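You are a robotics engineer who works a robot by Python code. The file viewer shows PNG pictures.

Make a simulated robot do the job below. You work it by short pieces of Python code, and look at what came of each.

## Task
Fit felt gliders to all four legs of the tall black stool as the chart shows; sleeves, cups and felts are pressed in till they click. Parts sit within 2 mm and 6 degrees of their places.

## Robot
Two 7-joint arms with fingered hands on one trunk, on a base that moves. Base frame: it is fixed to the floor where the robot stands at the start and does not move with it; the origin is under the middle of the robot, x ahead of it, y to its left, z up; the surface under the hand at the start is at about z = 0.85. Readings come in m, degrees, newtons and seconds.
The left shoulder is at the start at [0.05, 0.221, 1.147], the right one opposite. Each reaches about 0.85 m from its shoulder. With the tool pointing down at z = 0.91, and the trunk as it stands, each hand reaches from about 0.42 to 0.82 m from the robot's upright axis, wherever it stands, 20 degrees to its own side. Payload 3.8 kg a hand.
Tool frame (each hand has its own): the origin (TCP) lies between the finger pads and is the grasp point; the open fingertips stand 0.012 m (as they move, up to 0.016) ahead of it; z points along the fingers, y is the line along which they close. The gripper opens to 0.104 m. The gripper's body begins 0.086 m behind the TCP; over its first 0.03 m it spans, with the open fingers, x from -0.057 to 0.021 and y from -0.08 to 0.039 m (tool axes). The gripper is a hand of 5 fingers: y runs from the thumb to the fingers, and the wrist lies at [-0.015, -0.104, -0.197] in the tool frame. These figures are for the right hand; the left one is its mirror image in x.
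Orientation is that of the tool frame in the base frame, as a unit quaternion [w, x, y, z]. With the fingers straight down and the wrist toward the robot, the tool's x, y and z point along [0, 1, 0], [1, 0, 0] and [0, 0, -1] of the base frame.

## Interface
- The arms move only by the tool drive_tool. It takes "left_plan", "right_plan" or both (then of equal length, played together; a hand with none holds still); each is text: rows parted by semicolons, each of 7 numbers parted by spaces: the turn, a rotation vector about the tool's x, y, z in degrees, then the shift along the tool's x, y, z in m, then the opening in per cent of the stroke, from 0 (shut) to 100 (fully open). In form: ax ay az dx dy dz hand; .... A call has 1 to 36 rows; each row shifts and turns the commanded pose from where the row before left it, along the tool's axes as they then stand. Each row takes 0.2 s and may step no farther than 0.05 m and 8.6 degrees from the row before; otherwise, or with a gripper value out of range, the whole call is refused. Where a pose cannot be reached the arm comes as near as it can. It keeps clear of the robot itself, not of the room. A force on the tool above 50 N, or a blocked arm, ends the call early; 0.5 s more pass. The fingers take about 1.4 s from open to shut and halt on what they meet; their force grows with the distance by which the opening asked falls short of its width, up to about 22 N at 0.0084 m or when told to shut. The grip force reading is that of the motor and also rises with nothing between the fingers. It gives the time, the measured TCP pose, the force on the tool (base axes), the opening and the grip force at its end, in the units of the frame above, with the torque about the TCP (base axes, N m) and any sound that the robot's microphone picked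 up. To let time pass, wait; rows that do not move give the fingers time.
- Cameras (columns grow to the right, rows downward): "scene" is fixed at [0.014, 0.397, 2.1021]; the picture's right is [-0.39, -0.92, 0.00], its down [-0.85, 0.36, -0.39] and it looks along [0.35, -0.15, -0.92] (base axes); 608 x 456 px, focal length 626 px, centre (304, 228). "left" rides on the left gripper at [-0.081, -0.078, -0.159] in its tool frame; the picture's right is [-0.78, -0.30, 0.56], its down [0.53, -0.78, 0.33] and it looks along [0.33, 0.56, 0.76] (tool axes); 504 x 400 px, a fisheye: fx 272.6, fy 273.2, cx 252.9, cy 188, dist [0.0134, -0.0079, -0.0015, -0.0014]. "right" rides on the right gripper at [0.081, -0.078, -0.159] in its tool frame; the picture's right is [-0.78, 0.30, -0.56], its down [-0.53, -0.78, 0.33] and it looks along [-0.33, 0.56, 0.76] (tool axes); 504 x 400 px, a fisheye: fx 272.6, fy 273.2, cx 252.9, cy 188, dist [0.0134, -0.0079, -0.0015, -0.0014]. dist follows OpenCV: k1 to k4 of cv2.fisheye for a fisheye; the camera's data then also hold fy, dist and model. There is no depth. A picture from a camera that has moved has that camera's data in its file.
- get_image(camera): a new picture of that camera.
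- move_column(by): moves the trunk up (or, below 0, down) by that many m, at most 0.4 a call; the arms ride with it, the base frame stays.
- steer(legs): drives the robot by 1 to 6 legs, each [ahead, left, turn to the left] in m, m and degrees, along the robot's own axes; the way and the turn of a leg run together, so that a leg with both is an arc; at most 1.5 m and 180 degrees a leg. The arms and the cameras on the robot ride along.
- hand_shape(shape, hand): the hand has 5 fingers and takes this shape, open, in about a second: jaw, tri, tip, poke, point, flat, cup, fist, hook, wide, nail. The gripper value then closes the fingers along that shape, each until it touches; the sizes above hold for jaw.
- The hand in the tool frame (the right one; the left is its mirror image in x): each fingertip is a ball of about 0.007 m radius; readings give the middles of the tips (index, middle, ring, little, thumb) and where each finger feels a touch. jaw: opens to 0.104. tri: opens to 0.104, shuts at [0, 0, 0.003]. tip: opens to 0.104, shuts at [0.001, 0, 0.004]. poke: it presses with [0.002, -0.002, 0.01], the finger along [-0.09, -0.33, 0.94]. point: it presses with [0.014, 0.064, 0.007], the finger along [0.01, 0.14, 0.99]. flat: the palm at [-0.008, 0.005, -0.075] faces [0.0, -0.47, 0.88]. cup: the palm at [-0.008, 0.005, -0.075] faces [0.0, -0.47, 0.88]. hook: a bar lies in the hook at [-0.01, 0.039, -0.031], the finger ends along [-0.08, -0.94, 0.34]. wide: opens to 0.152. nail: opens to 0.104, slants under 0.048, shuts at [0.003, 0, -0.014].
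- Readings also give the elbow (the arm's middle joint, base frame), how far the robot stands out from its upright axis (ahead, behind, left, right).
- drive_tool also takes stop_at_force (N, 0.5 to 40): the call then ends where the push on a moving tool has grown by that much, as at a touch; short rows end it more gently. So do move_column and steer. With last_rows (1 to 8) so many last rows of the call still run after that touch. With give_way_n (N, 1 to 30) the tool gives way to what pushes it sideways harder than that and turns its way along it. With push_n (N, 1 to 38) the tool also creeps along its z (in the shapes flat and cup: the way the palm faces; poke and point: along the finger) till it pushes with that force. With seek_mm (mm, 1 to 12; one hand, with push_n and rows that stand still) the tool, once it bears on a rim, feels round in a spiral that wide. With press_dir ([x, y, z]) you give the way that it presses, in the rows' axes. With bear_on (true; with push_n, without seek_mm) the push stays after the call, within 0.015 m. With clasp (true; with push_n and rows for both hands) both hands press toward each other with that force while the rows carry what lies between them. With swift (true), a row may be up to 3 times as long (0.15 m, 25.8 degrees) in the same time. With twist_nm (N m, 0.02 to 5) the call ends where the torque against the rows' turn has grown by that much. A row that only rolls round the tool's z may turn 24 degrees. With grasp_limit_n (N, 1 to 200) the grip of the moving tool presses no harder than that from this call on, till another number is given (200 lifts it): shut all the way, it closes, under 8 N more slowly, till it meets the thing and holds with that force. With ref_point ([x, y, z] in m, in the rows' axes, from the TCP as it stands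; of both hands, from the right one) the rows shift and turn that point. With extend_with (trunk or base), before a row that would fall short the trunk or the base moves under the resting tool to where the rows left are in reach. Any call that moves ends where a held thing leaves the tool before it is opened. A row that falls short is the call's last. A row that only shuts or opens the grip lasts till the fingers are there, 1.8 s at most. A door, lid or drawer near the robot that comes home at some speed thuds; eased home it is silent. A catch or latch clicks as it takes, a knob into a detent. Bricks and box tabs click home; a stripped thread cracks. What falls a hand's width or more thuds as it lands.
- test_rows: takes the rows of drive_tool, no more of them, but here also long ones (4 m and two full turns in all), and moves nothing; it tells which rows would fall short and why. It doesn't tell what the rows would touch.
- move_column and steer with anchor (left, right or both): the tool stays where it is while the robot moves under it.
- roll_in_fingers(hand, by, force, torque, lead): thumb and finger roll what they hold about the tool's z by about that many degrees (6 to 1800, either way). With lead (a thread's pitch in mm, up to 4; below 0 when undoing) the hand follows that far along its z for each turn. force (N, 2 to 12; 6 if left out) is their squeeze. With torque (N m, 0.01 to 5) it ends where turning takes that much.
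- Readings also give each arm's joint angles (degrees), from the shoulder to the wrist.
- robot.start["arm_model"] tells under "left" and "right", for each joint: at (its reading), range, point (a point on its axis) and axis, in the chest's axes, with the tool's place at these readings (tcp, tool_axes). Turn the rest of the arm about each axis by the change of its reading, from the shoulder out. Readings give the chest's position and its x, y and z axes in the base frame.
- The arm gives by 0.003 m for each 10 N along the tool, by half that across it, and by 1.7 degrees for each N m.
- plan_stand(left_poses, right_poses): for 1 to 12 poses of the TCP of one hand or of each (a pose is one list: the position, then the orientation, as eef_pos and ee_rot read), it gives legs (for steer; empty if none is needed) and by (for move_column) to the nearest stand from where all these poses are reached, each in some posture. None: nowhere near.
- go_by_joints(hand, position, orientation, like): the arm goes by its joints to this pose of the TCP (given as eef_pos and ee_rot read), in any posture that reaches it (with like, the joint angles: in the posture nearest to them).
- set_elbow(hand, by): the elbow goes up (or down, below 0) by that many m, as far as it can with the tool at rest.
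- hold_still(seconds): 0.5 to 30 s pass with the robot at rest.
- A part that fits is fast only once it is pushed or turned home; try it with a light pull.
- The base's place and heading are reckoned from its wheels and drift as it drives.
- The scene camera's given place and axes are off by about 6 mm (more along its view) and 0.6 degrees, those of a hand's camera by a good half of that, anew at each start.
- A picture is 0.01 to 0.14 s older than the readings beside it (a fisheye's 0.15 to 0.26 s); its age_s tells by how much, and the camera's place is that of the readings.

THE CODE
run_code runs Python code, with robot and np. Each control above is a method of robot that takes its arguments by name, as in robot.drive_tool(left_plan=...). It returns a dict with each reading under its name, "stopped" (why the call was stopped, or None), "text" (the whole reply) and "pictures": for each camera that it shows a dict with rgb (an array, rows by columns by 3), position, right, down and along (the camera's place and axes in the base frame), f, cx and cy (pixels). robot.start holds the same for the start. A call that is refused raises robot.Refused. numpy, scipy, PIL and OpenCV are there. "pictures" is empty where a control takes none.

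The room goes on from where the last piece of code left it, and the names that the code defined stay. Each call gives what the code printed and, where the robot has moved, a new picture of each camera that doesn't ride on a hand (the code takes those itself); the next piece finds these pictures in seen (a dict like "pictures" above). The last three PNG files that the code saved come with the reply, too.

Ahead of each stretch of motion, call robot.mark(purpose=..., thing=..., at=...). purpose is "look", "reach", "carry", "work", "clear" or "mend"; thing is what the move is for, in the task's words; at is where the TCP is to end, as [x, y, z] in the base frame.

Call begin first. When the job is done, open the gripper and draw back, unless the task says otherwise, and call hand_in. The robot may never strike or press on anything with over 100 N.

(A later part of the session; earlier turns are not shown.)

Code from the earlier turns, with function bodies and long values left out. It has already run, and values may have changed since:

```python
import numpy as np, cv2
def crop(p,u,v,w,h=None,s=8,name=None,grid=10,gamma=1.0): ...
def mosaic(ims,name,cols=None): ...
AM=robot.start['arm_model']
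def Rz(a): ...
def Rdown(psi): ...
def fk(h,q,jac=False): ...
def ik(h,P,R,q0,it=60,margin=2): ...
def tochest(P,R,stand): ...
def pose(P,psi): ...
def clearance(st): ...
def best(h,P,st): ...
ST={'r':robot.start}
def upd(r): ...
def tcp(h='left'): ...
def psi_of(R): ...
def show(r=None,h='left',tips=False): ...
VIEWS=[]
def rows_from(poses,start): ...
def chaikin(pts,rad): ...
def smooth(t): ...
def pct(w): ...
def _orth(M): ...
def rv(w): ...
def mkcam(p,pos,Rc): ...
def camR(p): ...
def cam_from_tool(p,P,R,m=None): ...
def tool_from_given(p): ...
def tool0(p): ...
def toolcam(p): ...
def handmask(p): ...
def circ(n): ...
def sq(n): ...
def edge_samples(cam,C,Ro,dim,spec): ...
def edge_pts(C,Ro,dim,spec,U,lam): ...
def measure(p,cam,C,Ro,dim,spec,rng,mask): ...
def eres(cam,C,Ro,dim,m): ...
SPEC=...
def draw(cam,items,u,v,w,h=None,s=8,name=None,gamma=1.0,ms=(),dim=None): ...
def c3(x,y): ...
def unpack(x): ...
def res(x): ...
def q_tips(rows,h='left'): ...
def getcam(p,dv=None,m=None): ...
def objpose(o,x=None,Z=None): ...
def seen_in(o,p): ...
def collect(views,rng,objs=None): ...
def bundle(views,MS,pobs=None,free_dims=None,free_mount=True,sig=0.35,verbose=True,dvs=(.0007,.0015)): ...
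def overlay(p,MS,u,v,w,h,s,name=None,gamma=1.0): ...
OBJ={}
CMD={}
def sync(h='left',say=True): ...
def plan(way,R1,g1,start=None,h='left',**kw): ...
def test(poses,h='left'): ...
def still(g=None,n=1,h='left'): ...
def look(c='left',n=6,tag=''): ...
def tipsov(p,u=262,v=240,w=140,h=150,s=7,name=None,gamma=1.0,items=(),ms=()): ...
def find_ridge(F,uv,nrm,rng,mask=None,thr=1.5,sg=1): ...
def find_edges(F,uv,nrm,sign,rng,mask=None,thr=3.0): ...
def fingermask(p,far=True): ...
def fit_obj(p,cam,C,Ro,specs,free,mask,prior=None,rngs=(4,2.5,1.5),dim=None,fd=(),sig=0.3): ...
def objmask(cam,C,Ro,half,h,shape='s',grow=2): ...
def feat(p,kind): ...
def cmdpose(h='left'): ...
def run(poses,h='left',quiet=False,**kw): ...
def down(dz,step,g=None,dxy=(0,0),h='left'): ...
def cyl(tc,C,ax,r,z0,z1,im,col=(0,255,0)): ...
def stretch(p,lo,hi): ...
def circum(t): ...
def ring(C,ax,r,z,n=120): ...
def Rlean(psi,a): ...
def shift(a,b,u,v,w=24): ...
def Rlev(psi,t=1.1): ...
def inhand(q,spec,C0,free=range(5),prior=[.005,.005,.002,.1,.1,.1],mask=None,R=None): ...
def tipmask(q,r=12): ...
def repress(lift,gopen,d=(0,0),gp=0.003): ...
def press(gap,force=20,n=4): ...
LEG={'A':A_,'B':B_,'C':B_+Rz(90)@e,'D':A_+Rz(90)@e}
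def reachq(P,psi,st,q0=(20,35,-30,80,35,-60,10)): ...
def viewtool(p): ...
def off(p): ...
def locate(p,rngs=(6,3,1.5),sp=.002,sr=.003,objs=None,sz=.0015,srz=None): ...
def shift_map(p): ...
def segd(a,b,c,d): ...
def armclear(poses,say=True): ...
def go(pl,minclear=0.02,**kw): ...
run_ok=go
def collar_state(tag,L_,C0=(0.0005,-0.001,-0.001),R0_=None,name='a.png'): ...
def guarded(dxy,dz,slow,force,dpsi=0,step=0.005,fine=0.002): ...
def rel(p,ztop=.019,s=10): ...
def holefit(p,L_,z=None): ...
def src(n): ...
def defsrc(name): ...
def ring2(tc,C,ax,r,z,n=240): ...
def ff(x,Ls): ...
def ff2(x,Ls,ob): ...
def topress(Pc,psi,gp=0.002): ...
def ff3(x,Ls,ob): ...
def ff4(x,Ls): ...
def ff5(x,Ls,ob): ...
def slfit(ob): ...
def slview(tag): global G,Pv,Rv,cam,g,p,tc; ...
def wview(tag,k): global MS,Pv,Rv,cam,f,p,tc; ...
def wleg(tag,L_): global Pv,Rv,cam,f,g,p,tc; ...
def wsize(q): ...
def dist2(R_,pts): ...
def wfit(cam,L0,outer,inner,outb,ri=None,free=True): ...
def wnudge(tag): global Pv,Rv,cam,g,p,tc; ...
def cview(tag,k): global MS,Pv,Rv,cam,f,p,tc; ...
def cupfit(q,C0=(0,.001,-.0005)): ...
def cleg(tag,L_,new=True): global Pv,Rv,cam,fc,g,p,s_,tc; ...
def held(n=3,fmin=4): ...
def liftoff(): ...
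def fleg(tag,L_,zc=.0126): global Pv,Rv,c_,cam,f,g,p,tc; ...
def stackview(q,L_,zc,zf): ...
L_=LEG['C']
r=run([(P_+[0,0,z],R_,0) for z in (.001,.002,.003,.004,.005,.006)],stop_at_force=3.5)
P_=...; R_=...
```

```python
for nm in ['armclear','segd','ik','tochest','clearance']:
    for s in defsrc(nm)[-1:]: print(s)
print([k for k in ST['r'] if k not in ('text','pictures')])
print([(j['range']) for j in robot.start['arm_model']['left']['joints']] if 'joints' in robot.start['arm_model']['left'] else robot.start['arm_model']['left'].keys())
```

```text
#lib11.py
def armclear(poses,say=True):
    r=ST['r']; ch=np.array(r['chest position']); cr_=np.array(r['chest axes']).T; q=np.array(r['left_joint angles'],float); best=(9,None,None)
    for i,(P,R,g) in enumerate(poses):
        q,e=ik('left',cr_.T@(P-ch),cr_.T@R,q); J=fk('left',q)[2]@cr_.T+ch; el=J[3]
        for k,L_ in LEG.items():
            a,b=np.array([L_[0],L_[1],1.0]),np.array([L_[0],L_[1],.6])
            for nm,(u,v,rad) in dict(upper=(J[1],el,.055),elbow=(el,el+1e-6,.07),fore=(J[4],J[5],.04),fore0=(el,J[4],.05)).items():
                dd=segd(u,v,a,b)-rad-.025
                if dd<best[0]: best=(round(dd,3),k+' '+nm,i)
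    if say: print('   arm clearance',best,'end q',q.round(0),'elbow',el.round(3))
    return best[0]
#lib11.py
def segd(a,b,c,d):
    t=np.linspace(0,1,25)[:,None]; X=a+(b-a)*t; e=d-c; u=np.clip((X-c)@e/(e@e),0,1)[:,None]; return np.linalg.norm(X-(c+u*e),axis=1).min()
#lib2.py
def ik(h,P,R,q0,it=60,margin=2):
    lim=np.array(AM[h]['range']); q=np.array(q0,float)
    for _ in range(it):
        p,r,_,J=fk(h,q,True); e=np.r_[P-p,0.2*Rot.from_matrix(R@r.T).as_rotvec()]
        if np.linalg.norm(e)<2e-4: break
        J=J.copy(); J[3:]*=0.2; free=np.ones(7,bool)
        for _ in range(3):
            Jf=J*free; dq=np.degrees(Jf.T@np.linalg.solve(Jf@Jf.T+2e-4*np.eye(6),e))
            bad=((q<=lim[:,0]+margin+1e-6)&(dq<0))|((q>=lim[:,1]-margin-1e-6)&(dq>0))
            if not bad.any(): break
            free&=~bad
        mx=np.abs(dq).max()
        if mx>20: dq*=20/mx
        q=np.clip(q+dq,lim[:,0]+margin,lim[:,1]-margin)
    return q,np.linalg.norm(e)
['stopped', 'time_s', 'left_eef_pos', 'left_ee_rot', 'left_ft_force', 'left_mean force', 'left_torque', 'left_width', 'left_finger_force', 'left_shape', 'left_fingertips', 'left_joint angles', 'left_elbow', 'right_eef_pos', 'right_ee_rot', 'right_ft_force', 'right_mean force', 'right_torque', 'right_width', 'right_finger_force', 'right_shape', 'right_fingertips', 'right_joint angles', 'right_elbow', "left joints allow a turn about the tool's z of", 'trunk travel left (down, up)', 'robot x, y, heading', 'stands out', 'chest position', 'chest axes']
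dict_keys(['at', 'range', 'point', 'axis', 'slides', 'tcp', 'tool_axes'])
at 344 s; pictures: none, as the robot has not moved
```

```python
r=ST['r']; print(r['stands out'],r['robot x, y, heading'],r['trunk travel left (down, up)'],r['chest position'],r['chest axes']); print(AM['left']['range'])
od=r['robot x, y, heading']; ch0=Rz(-od[2])@(np.array(r['chest position'])-[od[0],od[1],0]); cr0=Rz(-od[2])@np.array(r['chest axes']).T
LIM=np.array(AM['left']['range'])
def simseq(st,q,seq,dz=0):
    ch=Rz(st[2])@ch0+[st[0],st[1],dz]; cr_=Rz(st[2])@cr0; out=[]
    for nm,way in seq:
        worst=(9,None); emax=0; mj=999
        for (Pa,pa),(Pb,pb) in zip(way[:-1],way[1:]):
            Pa,Pb=np.array(Pa),np.array(Pb); n=max(int(np.linalg.norm(Pb-Pa)/.05),2)
            for u in np.arange(1,n+1)/n:
                q,e=ik('left',cr_.T@(Pa+(Pb-Pa)*u-ch),cr_.T@Rdown(pa+(pb-pa)*u),q,it=25); emax=max(emax,e); J=fk('left',q)[2]@cr_.T+ch; el=J[3]
                mj=min(mj,np.minimum(q-LIM[:,0],LIM[:,1]-q).min())
                for k in 'AB':
                    L_=LEG[k]; a,b=np.array([L_[0],L_[1],1.0]),np.array([L_[0],L_[1],.6])
                    for n2,(u_,v_,rad) in dict(upper=(J[1],el,.055),elbow=(el,el+1e-6,.07),fore=(J[4],J[5],.04),fore0=(el,J[4],.05)).items():
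                        dd=segd(u_,v_,a,b)-rad-.025
                        if dd<worst[0]: worst=(round(float(dd),3),k+' '+n2)
        out.append((nm,round(emax*1000,1),round(mj),worst,q.round(0),el.round(2)))
    return out
D_=np.array([.7985,.751,1.0])
def trip(P,z,psi,pD,zD=1.01):
    up=[P[0],P[1],1.05]; mid=[.62,.36,1.085]; Du=[D_[0],D_[1],1.08]; Dd=[D_[0],D_[1],zD]
    return [(Dd,pD),(Du,pD),(mid,(psi+pD)/2),(up,psi),([P[0],P[1],z],psi)],[([P[0],P[1],z],psi),(up,psi),(mid,(psi+pD)/2),(Du,pD),(Dd,pD)]
def fullseq(pw=-55):
    seq=[('k3>D',[([.49,.2,1.05],-25),([.62,.36,1.085],-15),([D_[0],D_[1],1.08],-7),([D_[0],D_[1],.996],-7)])]
    for nm,z,psi in (('sl3',.882,-40),('w2',.86,pw),('c4',.888,-20),('f2',.874,-35)):
        a,b=trip(objpose(OBJ[nm])[0],z,psi,10); seq+=[('>'+nm,a),(nm+'>D',b)]
    return seq
q0=np.array([42,45,-62,120,20,-80,55.])
for st in [(0.145,0.22,-15),(0.15,0.19,-18),(0.14,0.2,-10),(0.12,0.25,-20)]:
    print(st)
    for o in simseq(st,q0,fullseq()): print('  ',*o)
```

```text
[0.393, 0.385, 0.823, 0.563] [0.1119, 0.0585, -4.0] [-0.345, 0.112] [0.0917, 0.0607, 1.2751] [[0.997, -0.0697, -0.0344], [0.0698, 0.9976, -0.0001], [0.0343, -0.0023, 0.9994]]
[[-66.0, 170.0], [-23.0, 147.0], [-147.0, 147.0], [2.0, 144.0], [-164.0, 164.0], [-115.0, 115.0], [-172.0, 172.0]]
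(0.145, 0.22, -15)
   k3>D 6.5 2 (0.101, 'B elbow') [ 45.  67. -26.  45.  82. -58. -29.] [0.39 0.66 1.2 ]
   >sl3 0.2 7 (-0.036, 'B elbow') [ 40.  24. -77. 113.  12. -77.  57.] [0.41 0.47 1.06]
   sl3>D 0.2 7 (-0.026, 'B elbow') [ 34.  68. -15.  57.  64. -58.   0.] [0.37 0.66 1.19]
   >w2 302.3 2 (0.194, 'B elbow') [-64. 145.  50. 132.  18. -27. 106.] [0.49 0.51 1.36]
   w2>D 269.9 2 (0.229, 'B fore') [-64. 105.  43.  57. 107. -36.   2.] [0.38 0.67 1.29]
   >c4 30.1 2 (0.123, 'B fore') [-64. 145.  28. 136.  21. -53. 126.] [0.49 0.52 1.35]
   c4>D 18.3 2 (0.163, 'B fore') [-55. 109.  25.  57. 118. -32.  -0.] [0.39 0.67 1.31]
   >f2 152.9 2 (0.197, 'B fore') [-64. 145.  42. 123.  32. -22. 105.] [0.49 0.51 1.36]
   f2>D 112.9 2 (0.21, 'B fore') [-64. 105.  43.  57. 107. -36.   2.] [0.38 0.67 1.29]
(0.15, 0.19, -18)
   k3>D 28.5 2 (0.117, 'B elbow') [ 45.  73. -33.  39.  95. -56. -36.] [0.4  0.63 1.22]
   >sl3 3.8 2 (-0.039, 'B elbow') [ 34.  31. -73. 121.   9. -77.  57.] [0.42 0.47 1.06]
   sl3>D 3.8 2 (-0.03, 'B elbow') [ 27.  76. -16.  54.  76. -53.  -4.] [0.38 0.64 1.21]
   >w2 263.7 2 (0.197, 'B upper') [-64. 145.  45. 122.  26.  -8.  99.] [0.51 0.46 1.36]
   w2>D 232.3 2 (0.212, 'B fore') [-61.  99.  42.  54. 110. -38.  -5.] [0.39 0.65 1.28]
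   >c4 41.8 2 (0.133, 'B fore') [-64. 145.  22. 140.  15. -59. 133.] [0.51 0.47 1.35]
   c4>D 41.8 2 (0.173, 'B fore') [ 27.  75. -14.  54.  75. -54.  -4.] [0.38 0.64 1.21]
   >f2 113.1 2 (0.196, 'B upper') [-64. 145.  37. 128.  25. -34. 112.] [0.51 0.47 1.35]
   f2>D 80.1 2 (0.211, 'B fore') [-59.  99.  39.  54. 111. -38.  -6.] [0.39 0.65 1.28]
(0.14, 0.2, -10)
   k3>D 0.2 3 (0.104, 'B fore0') [ 72.  50. -31.  15.  71. -59. -46.] [0.43 0.59 1.23]
   >sl3 0.1 10 (-0.021, 'B elbow') [ 43.  24. -80. 113.  15. -74.  56.] [0.4  0.47 1.07]
   sl3>D 0.2 10 (-0.013, 'B elbow') [ 56.  58. -30.  42.  62. -58.  -9.] [0.39 0.63 1.2 ]
   >w2 0.1 4 (0.025, 'B elbow') [ 50. -18. -85.  62.  22. -57.  43.] [0.37 0.26 1.1 ]
   w2>D 0.2 4 (0.028, 'B elbow') [ 55.  57. -27.  42.  60. -59.  -9.] [0.39 0.62 1.19]
   >c4 10.8 2 (0.027, 'B fore0') [ 25.  50. -63. 132.   9. -76.  64.] [0.33 0.6  1.09]
   c4>D 10.8 2 (0.041, 'B fore0') [ 55.  57. -24.  42.  58. -59. -10.] [0.39 0.62 1.19]
   >f2 0.2 13 (-0.023, 'B elbow') [ 42.  17. -76. 103.  13. -74.  55.] [0.39 0.44 1.06]
   f2>D 0.2 13 (-0.015, 'B elbow') [ 54.  56. -23.  42.  57. -60. -10.] [0.39 0.62 1.19]
(0.12, 0.25, -20)
   k3>D 0.2 4 (0.104, 'B fore0') [ 37.  73. -26.  49.  87. -54. -23.] [0.38 0.68 1.21]
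   >sl3 0.2 10 (-0.035, 'B elbow') [ 40.  23. -73. 109.  12. -76.  57.] [0.41 0.47 1.06]
   sl3>D 0.2 10 (-0.025, 'B elbow') [ 25.  71.  -8.  60.  64. -57.   5.] [0.37 0.69 1.19]
   >w2 301.3 2 (0.212, 'B upper') [-64. 145.  50. 128.  20. -27. 107.] [0.49 0.51 1.36]
   w2>D 268.8 2 (0.23, 'B fore') [-62.  99.  44.  60.  98. -38.   9.] [0.38 0.7  1.28]
   >c4 29.4 2 (0.123, 'B fore') [-64. 145.  29. 133.  24. -52. 127.] [0.49 0.52 1.35]
   c4>D 3.9 2 (0.163, 'B fore') [ 24.  70.  -6.  60.  63. -58.   5.] [0.37 0.69 1.19]
   >f2 152.0 2 (0.197, 'B fore') [-64. 145.  42. 119.  34. -22. 106.] [0.49 0.51 1.36]
   f2>D 112.0 2 (0.21, 'B fore') [-59. 100.  41.  60.  99. -38.   9.] [0.38 0.7  1.29]
at 344 s; pictures: none, as the robot has not moved
```

```python
import time
def baseclear(st):
    obs=[(0.44,0.33),(0.46,0.31),(0.377,-0.215),(0.397,-0.195),(0.19,-0.315),(0.17,-0.335)]+[(0.40+0.125*t,0.44+t) for t in np.arange(0,.45,.03)]+[(0.40+t,0.44-0.125*t) for t in np.arange(0,.2,.03)]
    m=9
    for o in obs:
        v=Rz(-st[2])@[o[0]-st[0],o[1]-st[1],0]; dx=max(v[0]-.095,-.255-v[0],0); dy=max(abs(v[1])-.16,0); m=min(m,np.hypot(dx,dy)-.13)
    return m
def sim2(st,q,seq,dz,step=.09):
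    ch=Rz(st[2])@ch0+[st[0],st[1],dz]; cr_=Rz(st[2])@cr0; out=[]
    for nm,way in seq:
        worst=9; emax=0; mj=999
        for (Pa,pa),(Pb,pb) in zip(way[:-1],way[1:]):
            Pa,Pb=np.array(Pa),np.array(Pb); n=max(int(np.linalg.norm(Pb-Pa)/step),1)
            for u in np.arange(1,n+1)/n:
                q,e=ik('left',cr_.T@(Pa+(Pb-Pa)*u-ch),cr_.T@Rdown(pa+(pb-pa)*u),q,it=15); emax=max(emax,e); J=fk('left',q)[2]@cr_.T+ch; el=J[3]
                mj=min(mj,np.minimum(q-LIM[:,0],LIM[:,1]-q).min())
                for k in 'AB':
                    L_=LEG[k]; a,b=np.array([L_[0],L_[1],1.0]),np.array([L_[0],L_[1],.6])
                    for (u_,v_,rad) in ((J[1],el,.055),(el,el+1e-6,.07),(J[4],J[5],.04),(el,J[4],.05)): worst=min(worst,segd(u_,v_,a,b)-rad-.025)
        out.append((nm,round(emax*1000,1),round(mj),round(float(worst),3),q.round(0),el.round(2)))
        if emax>.002: break
    return out
def seqfor(st,pc):
    sh=np.array(st[:2])+(Rz(st[2])@[.019,.221,0])[:2]; az=lambda P:np.degrees(np.arctan2(P[1]-sh[1],P[0]-sh[0]))
    pD=az(D_)-5; k3=objpose(OBJ['k3'])[0]
    seq=[('k3>D',[([k3[0],k3[1],1.05],-18),([.62,.36,1.085],(pc-18)/2),([D_[0],D_[1],1.08],pc),([D_[0],D_[1],.996],pc)])]
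    for nm,z in (('sl3',.882),('w2',.86),('c4',.888),('f2',.874)):
        P=objpose(OBJ[nm])[0]; a,b=trip(P,z,az(P)*.8-5,pD); seq+=[('>'+nm,a),(nm+'>D',b)]
    return seq
t0=time.time(); res=[]
for yaw in (-20,-32,-45):
  for sx,sy in ((.22,.37),(.25,.33),(.26,.38),(.28,.30),(.23,.42)):
    b=np.array([sx,sy])-(Rz(yaw)@[.019,.221,0])[:2]; st=(round(b[0],3),round(b[1],3),yaw); bc=baseclear(st)
    if bc<.015: print(st,'base',round(bc,3)); continue
    for dz in (.05,.10):
        o=sim2(st,np.array([42,45,-62,120,20,-80,55.]),seqfor(st,-7),dz)
        print(st,dz,'base %.3f'%bc,'n',len(o),'err',max(x[1] for x in o),o[-1][0],'mj',min(x[2] for x in o),'clr',min(x[3] for x in o))
print(time.time()-t0)
```

```text
(np.float64(0.127), np.float64(0.169), -20) 0.05 base 0.044 n 1 err 16.6 k3>D mj 2 clr 0.13
(np.float64(0.127), np.float64(0.169), -20) 0.1 base 0.044 n 1 err 36.0 k3>D mj 2 clr 0.164
(np.float64(0.157), np.float64(0.129), -20) 0.05 base 0.032 n 1 err 40.8 k3>D mj 2 clr 0.143
(np.float64(0.157), np.float64(0.129), -20) 0.1 base 0.032 n 1 err 52.1 k3>D mj 2 clr 0.183
(np.float64(0.167), np.float64(0.179), -20) base 0.003
(np.float64(0.187), np.float64(0.099), -20) 0.05 base 0.027 n 1 err 68.5 k3>D mj 2 clr 0.166
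(np.float64(0.187), np.float64(0.099), -20) 0.1 base 0.027 n 1 err 55.9 k3>D mj 2 clr 0.203
(np.float64(0.137), np.float64(0.219), -20) 0.05 base 0.027 n 4 err 304.0 >w2 mj 2 clr -0.0
(np.float64(0.137), np.float64(0.219), -20) 0.1 base 0.027 n 5 err 3.7 w2>D mj 2 clr 0.043
(np.float64(0.087), np.float64(0.193), -32) 0.05 base 0.065 n 1 err 13.5 k3>D mj 2 clr 0.173
(np.float64(0.087), np.float64(0.193), -32) 0.1 base 0.065 n 1 err 41.0 k3>D mj 2 clr 0.197
(np.float64(0.117), np.float64(0.153), -32) 0.05 base 0.052 n 1 err 40.8 k3>D mj 2 clr 0.198
(np.float64(0.117), np.float64(0.153), -32) 0.1 base 0.052 n 1 err 38.8 k3>D mj 2 clr 0.221
(np.float64(0.127), np.float64(0.203), -32) 0.05 base 0.023 n 1 err 27.1 k3>D mj 2 clr 0.137
(np.float64(0.127), np.float64(0.203), -32) 0.1 base 0.023 n 1 err 13.8 k3>D mj 2 clr 0.179
(np.float64(0.147), np.float64(0.123), -32) 0.05 base 0.046 n 1 err 68.4 k3>D mj 2 clr 0.218
(np.float64(0.147), np.float64(0.123), -32) 0.1 base 0.046 n 1 err 55.8 k3>D mj 2 clr 0.202
(np.float64(0.097), np.float64(0.243), -32) 0.05 base 0.047 n 4 err 258.2 >w2 mj 2 clr 0.013
(np.float64(0.097), np.float64(0.243), -32) 0.1 base 0.047 n 1 err 14.7 k3>D mj 2 clr 0.161
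(np.float64(0.05), np.float64(0.227), -45) 0.05 base 0.087 n 1 err 13.3 k3>D mj 2 clr 0.188
(np.float64(0.05), np.float64(0.227), -45) 0.1 base 0.087 n 1 err 27.8 k3>D mj 3 clr 0.195
(np.float64(0.08), np.float64(0.187), -45) 0.05 base 0.074 n 1 err 40.7 k3>D mj 2 clr 0.177
(np.float64(0.08), np.float64(0.187), -45) 0.1 base 0.074 n 1 err 40.7 k3>D mj 2 clr 0.211
(np.float64(0.09), np.float64(0.237), -45) 0.05 base 0.046 n 1 err 27.2 k3>D mj 2 clr 0.2
(np.float64(0.09), np.float64(0.237), -45) 0.1 base 0.046 n 1 err 13.8 k3>D mj 2 clr 0.224
(np.float64(0.11), np.float64(0.157), -45) 0.05 base 0.066 n 1 err 68.3 k3>D mj 2 clr 0.175
(np.float64(0.11), np.float64(0.157), -45) 0.1 base 0.066 n 1 err 55.7 k3>D mj 2 clr 0.216
(np.float64(0.06), np.float64(0.277), -45) 0.05 base 0.068 n 2 err 59.2 >sl3 mj 2 clr 0.179
(np.float64(0.06), np.float64(0.277), -45) 0.1 base 0.068 n 2 err 99.4 >sl3 mj 2 clr 0.199
2.183114528656006
at 344 s; pictures: none, as the robot has not moved
```

```python
rng=np.random.default_rng(1); t0=time.time(); res=[]
def seqfor(st,pc,kw=.8,ow=-5,names=('sl3','w2','c4','f2')):
    sh=np.array(st[:2])+(Rz(st[2])@[.019,.221,0])[:2]; az=lambda P:np.degrees(np.arctan2(P[1]-sh[1],P[0]-sh[0]))
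    pD=az(D_)-8; k3=objpose(OBJ['k3'])[0]
    seq=[('k3>D',[([.52,.2,1.06],-18),([.62,.36,1.085],(pc-18)/2),([D_[0],D_[1],1.07],pc),([D_[0],D_[1],.996],pc)])]
    for nm,z in (('sl3',.882),('w2',.86),('c4',.888),('f2',.874)):
        if nm not in names: continue
        P=objpose(OBJ[nm])[0]; a,b=trip(P,z,az(P)*kw+ow,pD); seq+=[('>'+nm,a),(nm+'>D',b)]
    return seq
n=0
while time.time()-t0<50:
    yaw=rng.uniform(-45,-5); sx=rng.uniform(.2,.28); sy=rng.uniform(.38,.52); dz=rng.uniform(.02,.11)
    b=np.array([sx,sy])-(Rz(yaw)@[.019,.221,0])[:2]; st=(round(float(b[0]),3),round(float(b[1]),3),round(yaw)); bc=baseclear(st)
    if bc<.02: continue
    n+=1
    o=sim2(st,np.array([42,45,-62,120,20,-80,55.]),seqfor(st,-7),dz,.06)
    res.append((len(o)+(o[-1][1]<1),st,round(dz,3),round(bc,3),max(x[1] for x in o),o[-1][0],min(x[2] for x in o),min(x[3] for x in o),round(sx,3),round(sy,3)))
print(n)
for x in sorted(res,key=lambda x:(-x[0],-x[7]))[:25]: print(x)
```

```text
227
(np.int64(10), (0.069, 0.294, -43), 0.095, np.float64(0.049), np.float64(0.2), 'f2>D', 2, 0.038, 0.233, 0.443)
(np.int64(10), (0.106, 0.24, -21), 0.064, np.float64(0.04), np.float64(1.2), 'f2>D', 2, 0.026, 0.203, 0.44)
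(np.int64(8), (0.067, 0.271, -35), 0.093, np.float64(0.058), np.float64(150.5), '>f2', 2, 0.055, 0.209, 0.441)
(np.int64(8), (0.05, 0.281, -39), 0.039, np.float64(0.069), np.float64(94.7), '>f2', 2, 0.025, 0.204, 0.441)
(np.int64(8), (0.075, 0.313, -43), 0.075, np.float64(0.034), np.float64(126.9), '>f2', 2, 0.021, 0.241, 0.46)
(np.int64(6), (0.102, 0.241, -28), 0.109, np.float64(0.043), np.float64(75.1), '>c4', 2, 0.068, 0.222, 0.428)
(np.int64(6), (0.066, 0.277, -35), 0.078, np.float64(0.056), np.float64(41.1), '>c4', 2, 0.051, 0.208, 0.447)
(np.int64(6), (0.087, 0.25, -34), 0.072, np.float64(0.052), np.float64(33.8), '>c4', 2, 0.05, 0.225, 0.424)
(np.int64(6), (0.083, 0.234, -35), 0.062, np.float64(0.058), np.float64(22.0), '>c4', 2, 0.05, 0.224, 0.404)
(np.int64(6), (0.093, 0.256, -29), 0.085, np.float64(0.042), np.float64(56.3), '>c4', 2, 0.046, 0.217, 0.439)
(np.int64(6), (0.053, 0.277, -38), 0.06, np.float64(0.068), np.float64(19.3), '>c4', 2, 0.045, 0.203, 0.44)
(np.int64(6), (0.073, 0.259, -32), 0.072, np.float64(0.058), np.float64(38.4), '>c4', 2, 0.044, 0.207, 0.435)
(np.int64(6), (0.056, 0.268, -39), 0.052, np.float64(0.071), np.float64(9.5), '>c4', 2, 0.043, 0.208, 0.429)
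(np.int64(6), (0.155, 0.201, -13), 0.089, np.float64(0.026), np.float64(8.6), '>c4', 2, 0.042, 0.223, 0.412)
(np.int64(6), (0.085, 0.231, -32), 0.063, np.float64(0.06), np.float64(24.8), '>c4', 2, 0.042, 0.218, 0.408)
(np.int64(6), (0.108, 0.227, -24), 0.082, np.float64(0.045), np.float64(56.7), '>c4', 2, 0.041, 0.215, 0.422)
(np.int64(6), (0.085, 0.252, -33), 0.064, np.float64(0.052), np.float64(49.2), '>c4', 2, 0.037, 0.221, 0.427)
(np.int64(6), (0.16, 0.197, -12), 0.078, np.float64(0.024), np.float64(14.7), '>c4', 2, 0.031, 0.223, 0.41)
(np.int64(6), (0.159, 0.201, -12), 0.077, np.float64(0.024), np.float64(12.5), '>c4', 2, 0.031, 0.223, 0.413)
(np.int64(6), (0.13, 0.198, -22), 0.067, np.float64(0.033), np.float64(42.3), '>c4', 2, 0.028, 0.23, 0.396)
(np.int64(6), (0.055, 0.27, -39), 0.039, np.float64(0.07), np.float64(6.7), '>c4', 2, 0.028, 0.208, 0.43)
(np.int64(6), (0.121, 0.224, -21), 0.07, np.float64(0.037), np.float64(54.4), '>c4', 2, 0.028, 0.217, 0.425)
(np.int64(6), (0.116, 0.211, -24), 0.064, np.float64(0.043), np.float64(38.1), '>c4', 2, 0.027, 0.224, 0.404)
(np.int64(6), (0.09, 0.306, -42), 0.087, np.float64(0.024), np.float64(6.0), '>c4', 2, 0.027, 0.252, 0.459)
(np.int64(6), (0.055, 0.265, -36), 0.045, np.float64(0.071), np.float64(8.1), '>c4', 2, 0.027, 0.2, 0.433)
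at 344 s; pictures: none, as the robot has not moved
```

```python
def sim3(st,q,seq,dz,step=.045):
    ch=Rz(st[2])@ch0+[st[0],st[1],dz]; cr_=Rz(st[2])@cr0; out=[]
    for nm,way in seq:
        worst=9; emax=0; mj=(999,0)
        for (Pa,pa),(Pb,pb) in zip(way[:-1],way[1:]):
            Pa,Pb=np.array(Pa),np.array(Pb); n=max(int(np.ceil(np.linalg.norm(Pb-Pa)/step)),1)
            for u in np.arange(1,n+1)/n:
                q,e=ik('left',cr_.T@(Pa+(Pb-Pa)*u-ch),cr_.T@Rdown(pa+(pb-pa)*u),q,it=15); emax=max(emax,e); J=fk('left',q)[2]@cr_.T+ch; el=J[3]
                m=np.minimum(q-LIM[:,0],LIM[:,1]-q); 
                if m.min()<mj[0]: mj=(round(float(m.min())),int(m.argmin())+1)
                L_=LEG['B']; a,b=np.array([L_[0],L_[1],1.0]),np.array([L_[0],L_[1],.6])
                for (u_,v_,rad) in ((J[1],el,.055),(el,el+1e-6,.07),(J[4],J[5],.04),(el,J[4],.05)): worst=min(worst,segd(u_,v_,a,b)-rad-.025)
        out.append((nm,round(float(emax)*1000,1),mj,round(float(worst),3),q.round(0),el.round(2)))
        if emax>.002: break
    return out
def seq3(st,kw=.8,ow=-5,names=('sl3','w2','c4','f2'),pc=-7):
    sh=np.array(st[:2])+(Rz(st[2])@[.019,.221,0])[:2]; az=lambda P:np.degrees(np.arctan2(P[1]-sh[1],P[0]-sh[0]))
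    pD=az(D_)-8; Du=[D_[0],D_[1],1.06]; Dd=[D_[0],D_[1],1.0]; m2=[.72,.55,1.085]; m1=[.62,.30,1.06]
    seq=[('k3>D',[([.52,.2,1.04],-18),(m1,-15),(m2,pc),(Du,pc),([D_[0],D_[1],.996],pc)])]
    for nm,z in (('sl3',.882),('w2',.86),('c4',.888),('f2',.874)):
        if nm not in names: continue
        P=objpose(OBJ[nm])[0]; ps=az(P)*kw+ow; w=[(Dd,pD),(Du,pD),(m2,az(m2)-8),(m1,az(m1)*kw+ow),([P[0],P[1],.95],ps),([P[0],P[1],z],ps)]; seq+=[('>'+nm,w),(nm+'>D',w[::-1])]
    return seq
rng=np.random.default_rng(2); t0=time.time(); res=[]; n=0
while time.time()-t0<80:
    yaw=rng.uniform(-45,-8); sx=rng.uniform(.2,.26); sy=rng.uniform(.40,.48); dz=rng.uniform(.04,.11)
    b=np.array([sx,sy])-(Rz(yaw)@[.019,.221,0])[:2]; st=(round(float(b[0]),3),round(float(b[1]),3),round(yaw)); bc=baseclear(st)
    if bc<.025: continue
    n+=1; kw,ow=rng.choice([.6,.8,1.]),rng.choice([-15,-5,5])
    o=sim3(st,np.array([42,45,-62,120,20,-80,55.]),seq3(st,kw,ow),dz,.06)
    res.append((len(o)+int(o[-1][1]<1),st,round(dz,3),round(float(bc),3),float(kw),int(ow),max(x[1] for x in o),o[-1][0],min(x[2] for x in o),min(x[3] for x in o),round(sx,3),round(sy,3)))
print(n,sum(x[0]==10 for x in res))
for x in sorted(res,key=lambda x:(-x[0],-min(x[9]*200,x[8][0])))[:22]: print(x)
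```

```text
197 42
(10, (0.101, 0.228, -29), 0.098, 0.049, 0.8, -5, 0.2, 'f2>D', (10, 4), 0.058, 0.225, 0.412)
(10, (0.096, 0.238, -32), 0.109, 0.049, 0.6, -15, 0.2, 'f2>D', (10, 4), 0.077, 0.228, 0.416)
(10, (0.106, 0.24, -32), 0.106, 0.039, 0.8, -5, 0.2, 'f2>D', (9, 4), 0.066, 0.239, 0.418)
(10, (0.104, 0.243, -32), 0.103, 0.041, 0.6, -5, 0.2, 'f2>D', (9, 2), 0.054, 0.239, 0.419)
(10, (0.104, 0.23, -30), 0.099, 0.044, 0.8, 5, 0.2, 'f2>D', (9, 4), 0.052, 0.23, 0.412)
(10, (0.109, 0.232, -31), 0.101, 0.037, 0.6, -5, 0.2, 'f2>D', (8, 4), 0.052, 0.24, 0.41)
(10, (0.085, 0.247, -34), 0.084, 0.056, 0.6, -5, 0.2, 'f2>D', (9, 4), 0.034, 0.223, 0.421)
(10, (0.098, 0.277, -38), 0.101, 0.03, 0.8, -5, 0.2, 'f2>D', (8, 1), 0.034, 0.248, 0.44)
(10, (0.087, 0.297, -43), 0.09, 0.032, 0.8, -15, 0.2, 'f2>D', (8, 4), 0.03, 0.253, 0.445)
(10, (0.096, 0.243, -32), 0.082, 0.048, 0.6, -15, 0.2, 'f2>D', (8, 4), 0.025, 0.23, 0.42)
(10, (0.084, 0.272, -43), 0.072, 0.047, 1.0, -15, 0.2, 'f2>D', (5, 4), 0.025, 0.247, 0.422)
(10, (0.095, 0.259, -32), 0.095, 0.039, 1.0, -15, 0.2, 'f2>D', (4, 2), 0.059, 0.227, 0.437)
(10, (0.111, 0.265, -37), 0.1, 0.027, 0.6, 5, 0.2, 'f2>D', (4, 2), 0.025, 0.259, 0.43)
(10, (0.089, 0.242, -28), 0.083, 0.053, 0.6, -5, 0.2, 'f2>D', (4, 2), 0.033, 0.21, 0.427)
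(10, (0.091, 0.272, -42), 0.074, 0.041, 0.8, -15, 0.2, 'f2>D', (4, 4), 0.021, 0.253, 0.424)
(10, (0.15, 0.2, -12), 0.067, 0.031, 0.8, -5, 0.2, 'f2>D', (4, 2), 0.019, 0.214, 0.412)
(10, (0.13, 0.218, -25), 0.083, 0.026, 0.8, -15, 0.2, 'f2>D', (6, 4), 0.019, 0.241, 0.41)
(10, (0.102, 0.228, -28), 0.073, 0.049, 0.8, -15, 0.2, 'f2>D', (8, 4), 0.018, 0.221, 0.415)
(10, (0.061, 0.253, -39), 0.053, 0.075, 1.0, -15, 0.2, 'f2>D', (4, 5), 0.016, 0.215, 0.413)
(10, (0.078, 0.26, -37), 0.083, 0.056, 0.6, -15, 0.2, 'f2>D', (3, 5), 0.031, 0.226, 0.424)
(10, (0.048, 0.291, -39), 0.074, 0.067, 0.6, -15, 0.2, 'f2>D', (3, 2), 0.036, 0.203, 0.45)
(10, (0.067, 0.287, -42), 0.074, 0.053, 1.0, -5, 0.2, 'f2>D', (3, 5), 0.022, 0.23, 0.437)
at 344 s; pictures: none, as the robot has not moved
```

```python
C=objpose(OBJ['k3'])[0]; yaw=np.degrees(OBJ['k3']['x'][2]); g_=pct(0.049); P_=CMD['left'][0]
robot.mark(purpose='reach',thing='brass collar',at=[C[0],C[1],0.882])
tg=np.array([C[0],C[1],0.906])+Rdown(yaw)@[0,.0005,0]
pl=plan([[P_[0]+.02,P_[1]-.04,1.085],[0.56,0.60,1.085],[0.55,0.33,1.075],[C[0]+.004,C[1]+.01,0.99],tg],Rdown(yaw),g_,rad=[0.03,0.1,0.08,0.05],turn=(0.1,.85),grip=(0,.5)); pl+=[pl[-1]]*2
print(len(pl)); run_ok(pl)
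p=look('left',10,'over k3'); MS=locate(p,rngs=(4,2,1.5)); print(off(p)*1000); Pv,Rv=viewtool(p); cam=getcam(p)
f=fit_obj(p,cam,C,Rz(yaw),SPEC['k'],(0,1,5),fingermask(p),rngs=(3,2,1.5)); print(C,f['C'],np.degrees(f['x'][5]),f['med'],f['n'],'in tool',Rv.T@(f['C']-Pv)*1000,'psi',psi_of(Rv),yaw)
overlay(p,MS,300,230,240,220,5,'a.png')
```

```text
23
   arm clearance (np.float64(0.086), 'B fore0', 20) end q [ 30.  50. -63. 132.  15. -74.  59.] elbow [0.269 0.478 1.097]
t 348.4 P [0.4749 0.1213 0.9053] psi -18.14 z [-0.0023  0.0032] F [0.1, -0.5, -0.5] T [0.0, -0.01, 0.03] w 0.047 g 0.0 stop None
    q [30.6, 50.4, -63.9, 131.6, 15.6, -74.2, 59.5] elb [0.2727, 0.4807, 1.0967]
     left_mean force [0.45, -0.16, 0.1]
     right_mean force [0.41, -0.07, -0.01]
     left joints allow a turn about the tool's z of [240.0, -70.0]
   locate dv [ 0.55  0.93 -1.79] [-0.1   0.03  0.05] med px 0.22 ['c4', 'f2', 'k3', 'sl3']
[-0.0625  0.5031 -3.7572]
[0.4746 0.122  0.8827] [0.4747 0.1219 0.8827] 0.20073612134575758 0.26682146045967886 44 in tool [-0.5588 -0.0784 19.5446] psi -18.08670854309044 -18.25756034956688
at 348 s; pictures: scene, a.png
```

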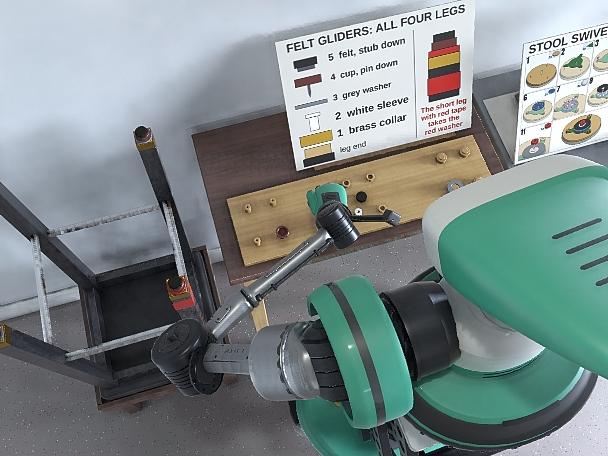

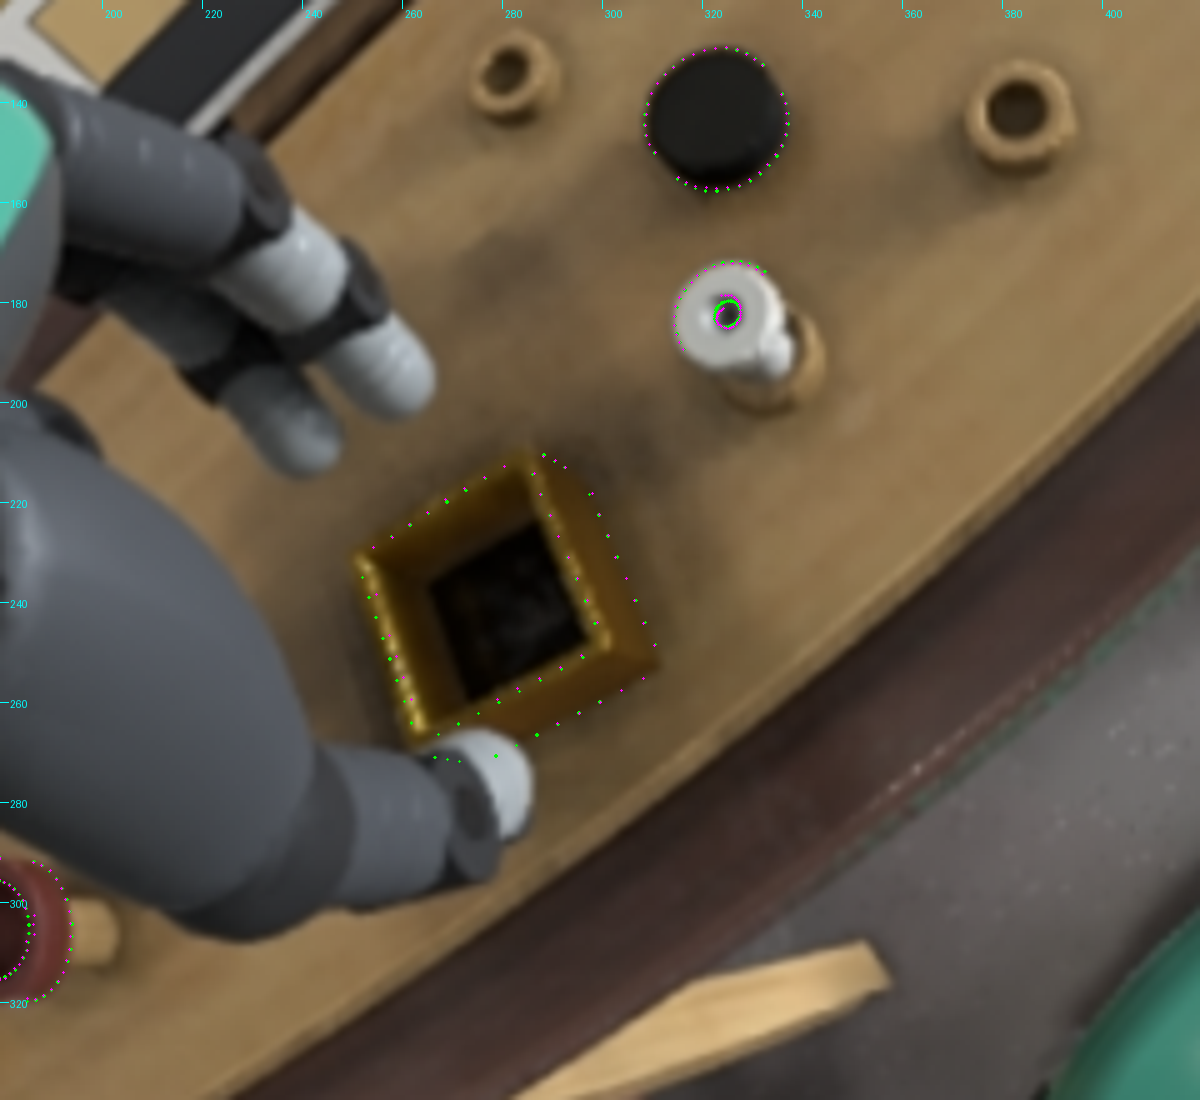

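```python
P_,R_=CMD['left']; tg=P_+R_@[-.0003,.0002,0]; tg[2]=0.8835
pl=plan([tg],R_,g_,v=0.009); pl+=[pl[-1],(pl[-1][0],pl[-1][1],0)]
run_ok(pl,grasp_limit_n=15); print(ST['r']['left_fingertips']); OBJ['k3']['to']=len(VIEWS)
p=look('left',6,'grip k3'); print(off(p)*1000); tipsov(p,265,240,100,100,8,'b.png',gamma=.8)
if ST['r']['left_finger_force']>9 and ST['r']['left_width']>0.027 and held():
    robot.mark(purpose='carry',thing='brass collar',at=[0.7985,0.751,0.997])
    P_,R_=CMD['left']
    run_ok(plan([P_+[0,0,.04],P_+[.02,.01,.085]],R_,0,rad=.03,v=.03))
    r=upd(robot.move_column(by=0.10)); show(); sync(); print(r['stopped'],r['chest position'],r['chest axes'],r['trunk travel left (down, up)'],r['stands out'])
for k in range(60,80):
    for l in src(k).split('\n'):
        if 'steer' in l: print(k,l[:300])
```

```text
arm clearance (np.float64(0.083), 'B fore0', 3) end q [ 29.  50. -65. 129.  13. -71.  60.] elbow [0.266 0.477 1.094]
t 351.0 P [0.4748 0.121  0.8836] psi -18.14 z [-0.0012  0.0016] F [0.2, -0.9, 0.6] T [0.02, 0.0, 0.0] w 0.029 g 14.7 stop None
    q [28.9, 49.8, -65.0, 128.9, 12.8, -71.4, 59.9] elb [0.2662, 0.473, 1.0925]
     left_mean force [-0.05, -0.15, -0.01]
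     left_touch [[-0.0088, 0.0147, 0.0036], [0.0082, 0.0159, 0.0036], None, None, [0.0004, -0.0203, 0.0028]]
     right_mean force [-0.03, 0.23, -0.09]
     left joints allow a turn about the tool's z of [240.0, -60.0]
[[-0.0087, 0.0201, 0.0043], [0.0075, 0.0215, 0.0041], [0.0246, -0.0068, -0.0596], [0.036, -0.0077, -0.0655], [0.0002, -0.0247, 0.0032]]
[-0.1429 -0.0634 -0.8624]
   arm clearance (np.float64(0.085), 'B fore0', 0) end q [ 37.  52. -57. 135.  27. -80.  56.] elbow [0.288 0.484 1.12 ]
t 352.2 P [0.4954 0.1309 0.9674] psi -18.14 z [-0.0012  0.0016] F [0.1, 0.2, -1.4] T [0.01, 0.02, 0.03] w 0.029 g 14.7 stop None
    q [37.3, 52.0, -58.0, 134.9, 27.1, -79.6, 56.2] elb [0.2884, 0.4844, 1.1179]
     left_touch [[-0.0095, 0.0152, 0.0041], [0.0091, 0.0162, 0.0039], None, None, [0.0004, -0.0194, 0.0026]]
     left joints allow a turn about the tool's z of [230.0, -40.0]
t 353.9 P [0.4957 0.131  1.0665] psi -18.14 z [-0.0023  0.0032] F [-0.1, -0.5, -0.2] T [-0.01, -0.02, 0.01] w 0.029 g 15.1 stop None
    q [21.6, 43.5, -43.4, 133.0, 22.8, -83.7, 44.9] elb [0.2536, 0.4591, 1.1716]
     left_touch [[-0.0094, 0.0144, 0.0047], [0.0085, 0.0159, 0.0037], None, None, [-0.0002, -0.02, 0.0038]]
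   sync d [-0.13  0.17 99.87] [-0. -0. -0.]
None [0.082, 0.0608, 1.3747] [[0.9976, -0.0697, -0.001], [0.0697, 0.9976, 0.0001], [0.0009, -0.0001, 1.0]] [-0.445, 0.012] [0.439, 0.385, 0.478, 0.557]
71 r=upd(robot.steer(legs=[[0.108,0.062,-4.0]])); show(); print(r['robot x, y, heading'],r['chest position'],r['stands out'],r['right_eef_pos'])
at 354 s; pictures: scene, b.png
```

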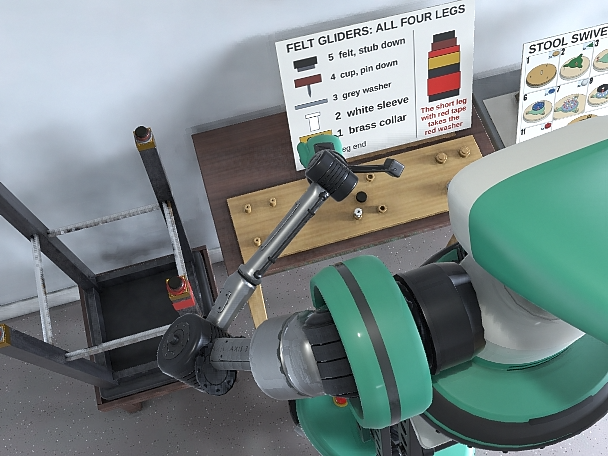

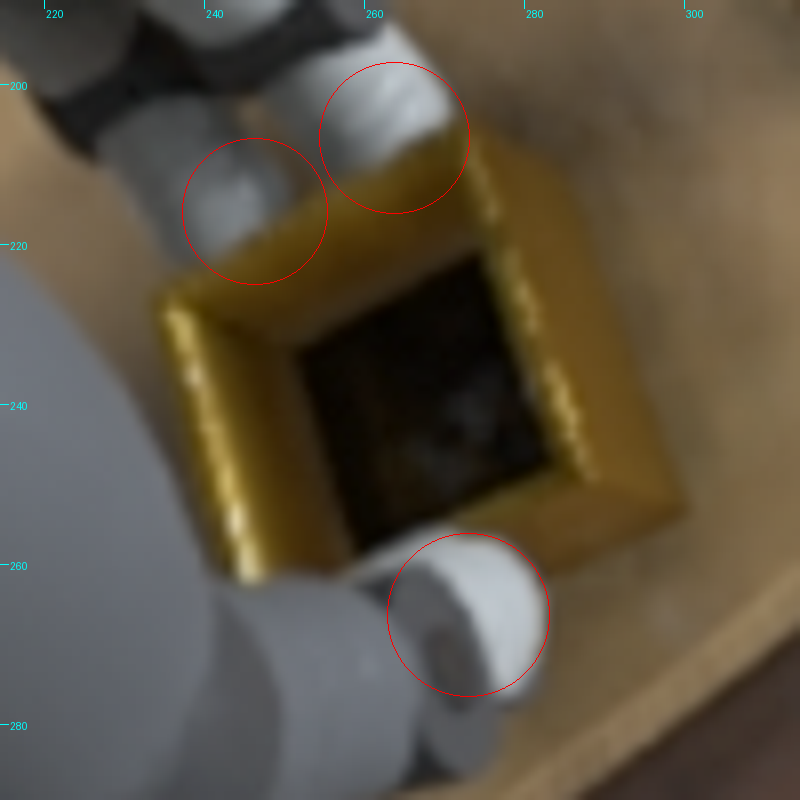

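```python
r=ST['r']; od=r['robot x, y, heading']; ch0=Rz(-od[2])@(np.array(r['chest position'])-[od[0],od[1],0]); cr0=Rz(-od[2])@np.array(r['chest axes']).T; print(ch0)
qn=np.array(r['left_joint angles']); Pr=Rz(-od[2])@(CMD['left'][0]-[od[0],od[1],0]); pr_=psi_of(CMD['left'][1])-od[2]
SH=np.array([.0097,.221,0])
def seq4(st,kw=.8,ow=-5,pc=-7):
    sh=np.array(st[:2])+(Rz(st[2])@SH)[:2]; az=lambda P:np.degrees(np.arctan2(P[1]-sh[1],P[0]-sh[0]))
    pD=az(D_)-8; Du=[D_[0],D_[1],1.06]; Dd=[D_[0],D_[1],1.0]; m2=[.72,.55,1.085]; m1=[.62,.30,1.06]; P0=Rz(st[2])@Pr+[st[0],st[1],0]
    seq=[('k3>D',[(P0,pr_+st[2]),(m1,-20),(m2,pc),(Du,pc),([D_[0],D_[1],.996],pc)])]
    for nm,z in (('sl3',.882),('w2',.86),('c4',.888),('f2',.874)):
        P=objpose(OBJ[nm])[0]; ps=az(P)*kw+ow; w=[(Dd,pD),(Du,pD),(m2,az(m2)-8),(m1,az(m1)*kw+ow),([P[0],P[1],.95],ps),([P[0],P[1],z],ps)]; seq+=[('>'+nm,w),(nm+'>D',w[::-1])]
    return seq
for st in [(0.10,0.235,-31),(0.108,0.235,-31),(0.11,0.245,-33)]:
  for kw,ow in ((.8,-5),):
    print(st,round(baseclear(st),3),kw,ow)
    for o in sim3(st,qn,seq4(st,kw,ow),0): print('  ',*o)
```

```text
[-0.03    0.0001  1.3747]
(0.1, 0.235, -31) 0.046 0.8 -5
   k3>D 22.9 (2, 1) 0.114 [-64. 102.   0.  47.  13.  24. 112.] [0.43 0.63 1.38]
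(0.108, 0.235, -31) 0.038 0.8 -5
   k3>D 17.9 (2, 1) 0.119 [-64. 102.   0.  47.  13.  25. 112.] [0.43 0.63 1.37]
(0.11, 0.245, -33) 0.033 0.8 -5
   k3>D 8.9 (2, 1) 0.113 [-64. 100.   0.  46.  12.  27. 112.] [0.44 0.64 1.37]
at 354 s; pictures: none, as the robot has not moved
```

```python
def family(q,steps=40,ds=3.):
    p0,r0=fk('left',q)[:2]; out={0:q.copy()}
    for sg in (1,-1):
        qq=q.copy(); prev=None
        for i in range(1,steps):
            J=fk('left',qq,True)[3]; v=np.linalg.svd(J)[2][-1]
            if prev is None: v=v*np.sign(v[0])*sg
            elif v@prev<0: v=-v
            prev=v; qq,e=ik('left',p0,r0,qq+v*ds,it=8)
            if e>1e-3 or np.minimum(qq-LIM[:,0],LIM[:,1]-qq).min()<4: break
            out[i*sg]=qq.copy()
    return out
F=family(qn,ds=8.,steps=14); elz=lambda q:(cr0@fk('left',q)[2][3]+ch0)
for k in sorted(F):
    line=''
    for st in [(0.10,0.235,-31),(0.11,0.225,-27),(0.125,0.22,-21)]:
        o=sim3(st,F[k],seq4(st,.8,-5),0,.06); line+=' | %d %s %s %.3f'%(len(o)+int(o[-1][1]<1),o[-1][0],min(x[2] for x in o),min(x[3] for x in o))
    print(k,F[k].round(0),elz(F[k]).round(3),line)
print([round(baseclear(s),3) for s in [(0.10,0.235,-31),(0.11,0.225,-27),(0.125,0.22,-21)]])
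```

```text
-13 [ -9. -17. -12. 133. -12. -90. -15.] [-0.003  0.131  1.096]  | 10 f2>D (2, 2) 0.042 | 1 k3>D (7, 2) 0.043 | 1 k3>D (7, 2) 0.046
-12 [ -7. -12. -13. 133.  -9. -91. -10.] [0.002 0.156 1.089]  | 10 f2>D (2, 2) 0.045 | 1 k3>D (9, 4) 0.046 | 1 k3>D (9, 4) 0.048
-11 [ -6.  -6. -15. 133.  -6. -92.  -5.] [0.007 0.182 1.084]  | 10 f2>D (2, 2) 0.053 | 1 k3>D (9, 4) 0.053 | 1 k3>D (9, 4) 0.054
-10 [ -5.  -1. -16. 133.  -3. -92.   0.] [0.014 0.207 1.082]  | 10 f2>D (2, 2) 0.062 | 1 k3>D (9, 4) 0.062 | 1 k3>D (9, 4) 0.062
-9 [ -3.   4. -18. 133.  -0. -92.   5.] [0.022 0.233 1.082]  | 10 f2>D (4, 2) 0.064 | 1 k3>D (9, 4) 0.068 | 1 k3>D (9, 4) 0.067
-8 [ -1.   9. -20. 133.   3. -92.  10.] [0.031 0.257 1.084]  | 10 f2>D (6, 2) 0.045 | 1 k3>D (9, 4) 0.070 | 1 k3>D (9, 4) 0.070
-7 [  1.  14. -22. 133.   6. -92.  15.] [0.04  0.281 1.089]  | 10 f2>D (7, 2) 0.042 | 1 k3>D (9, 4) 0.072 | 1 k3>D (9, 4) 0.072
-6 [  3.  19. -24. 133.   8. -91.  19.] [0.05  0.304 1.096]  | 6 >c4 (2, 1) 0.045 | 1 k3>D (9, 4) 0.078 | 1 k3>D (9, 4) 0.076
-5 [  5.  24. -26. 133.  11. -90.  24.] [0.06  0.326 1.105]  | 6 >c4 (2, 2) 0.045 | 1 k3>D (9, 4) 0.075 | 1 k3>D (9, 4) 0.084
-4 [  8.  28. -29. 133.  14. -89.  28.] [0.071 0.346 1.116]  | 4 >w2 (2, 1) 0.045 | 1 k3>D (9, 4) 0.078 | 1 k3>D (9, 4) 0.088
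-3 [ 11.  32. -32. 133.  16. -88.  33.] [0.082 0.364 1.129]  | 2 >sl3 (2, 1) 0.082 | 1 k3>D (9, 4) 0.086 | 1 k3>D (9, 4) 0.096
-2 [ 14.  36. -36. 133.  19. -87.  37.] [0.092 0.381 1.143]  | 2 >sl3 (2, 1) 0.095 | 1 k3>D (9, 4) 0.098 | 1 k3>D (9, 4) 0.106
-1 [ 18.  40. -39. 133.  21. -85.  41.] [0.103 0.395 1.158]  | 2 >sl3 (2, 2) 0.111 | 1 k3>D (9, 4) 0.113 | 1 k3>D (9, 4) 0.118
0 [ 22.  44. -43. 133.  23. -84.  45.] [0.113 0.407 1.173]  | 1 k3>D (2, 1) 0.128 | 1 k3>D (2, 1) 0.129 | 1 k3>D (9, 4) 0.131
1 [ 26.  46. -48. 133.  25. -82.  48.] [0.122 0.418 1.188]  | 1 k3>D (2, 1) 0.144 | 1 k3>D (9, 4) 0.142 | 1 k3>D (9, 4) 0.144
2 [ 30.  49. -52. 133.  26. -81.  52.] [0.131 0.426 1.204]  | 10 f2>D (10, 4) 0.052 | 1 k3>D (9, 4) 0.154 | 1 k3>D (9, 4) 0.156
3 [ 35.  51. -57. 133.  28. -79.  55.] [0.139 0.433 1.218]  | 10 f2>D (10, 4) 0.064 | 1 k3>D (9, 4) 0.166 | 1 k3>D (9, 4) 0.167
4 [ 40.  53. -62. 133.  29. -78.  58.] [0.147 0.438 1.233]  | 10 f2>D (10, 4) 0.081 | 1 k3>D (9, 4) 0.176 | 1 k3>D (9, 4) 0.177
5 [ 45.  54. -67. 133.  30. -76.  60.] [0.154 0.443 1.247]  | 10 f2>D (10, 4) 0.086 | 1 k3>D (9, 4) 0.186 | 1 k3>D (9, 4) 0.187
6 [ 50.  55. -72. 133.  31. -75.  63.] [0.16  0.446 1.261]  | 10 f2>D (10, 4) 0.090 | 1 k3>D (9, 4) 0.195 | 1 k3>D (9, 4) 0.196
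7 [ 55.  56. -78. 133.  32. -73.  65.] [0.167 0.448 1.274]  | 10 f2>D (10, 4) 0.096 | 1 k3>D (9, 4) 0.203 | 1 k3>D (9, 4) 0.204
8 [ 61.  57. -83. 133.  33. -72.  68.] [0.172 0.449 1.287]  | 10 f2>D (7, 5) 0.102 | 1 k3>D (9, 4) 0.211 | 1 k3>D (9, 4) 0.213
9 [ 66.  57. -88. 133.  33. -70.  70.] [0.178 0.45  1.301]  | 10 f2>D (2, 3) 0.109 | 1 k3>D (9, 4) 0.219 | 1 k3>D (9, 4) 0.220
10 [ 71.  57. -93. 133.  34. -69.  72.] [0.183 0.45  1.314]  | 10 f2>D (2, 3) 0.109 | 1 k3>D (9, 5) 0.219 | 1 k3>D (9, 4) 0.220
11 [ 76.  57. -99. 133.  35. -67.  75.] [0.189 0.449 1.327]  | 10 f2>D (2, 3) 0.109 | 1 k3>D (3, 5) 0.219 | 1 k3>D (9, 4) 0.220
12 [  82.   56. -104.  133.   35.  -66.   77.] [0.194 0.447 1.341]  | 10 f2>D (2, 3) 0.109 | 1 k3>D (2, 5) 0.219 | 1 k3>D (9, 4) 0.220
13 [  87.   55. -109.  133.   36.  -64.   80.] [0.199 0.445 1.355]  | 10 f2>D (2, 3) 0.109 | 1 k3>D (2, 5) 0.219 | 1 k3>D (7, 5) 0.220
[np.float64(0.046), np.float64(0.043), np.float64(0.036)]
at 354 s; pictures: none, as the robot has not moved
```

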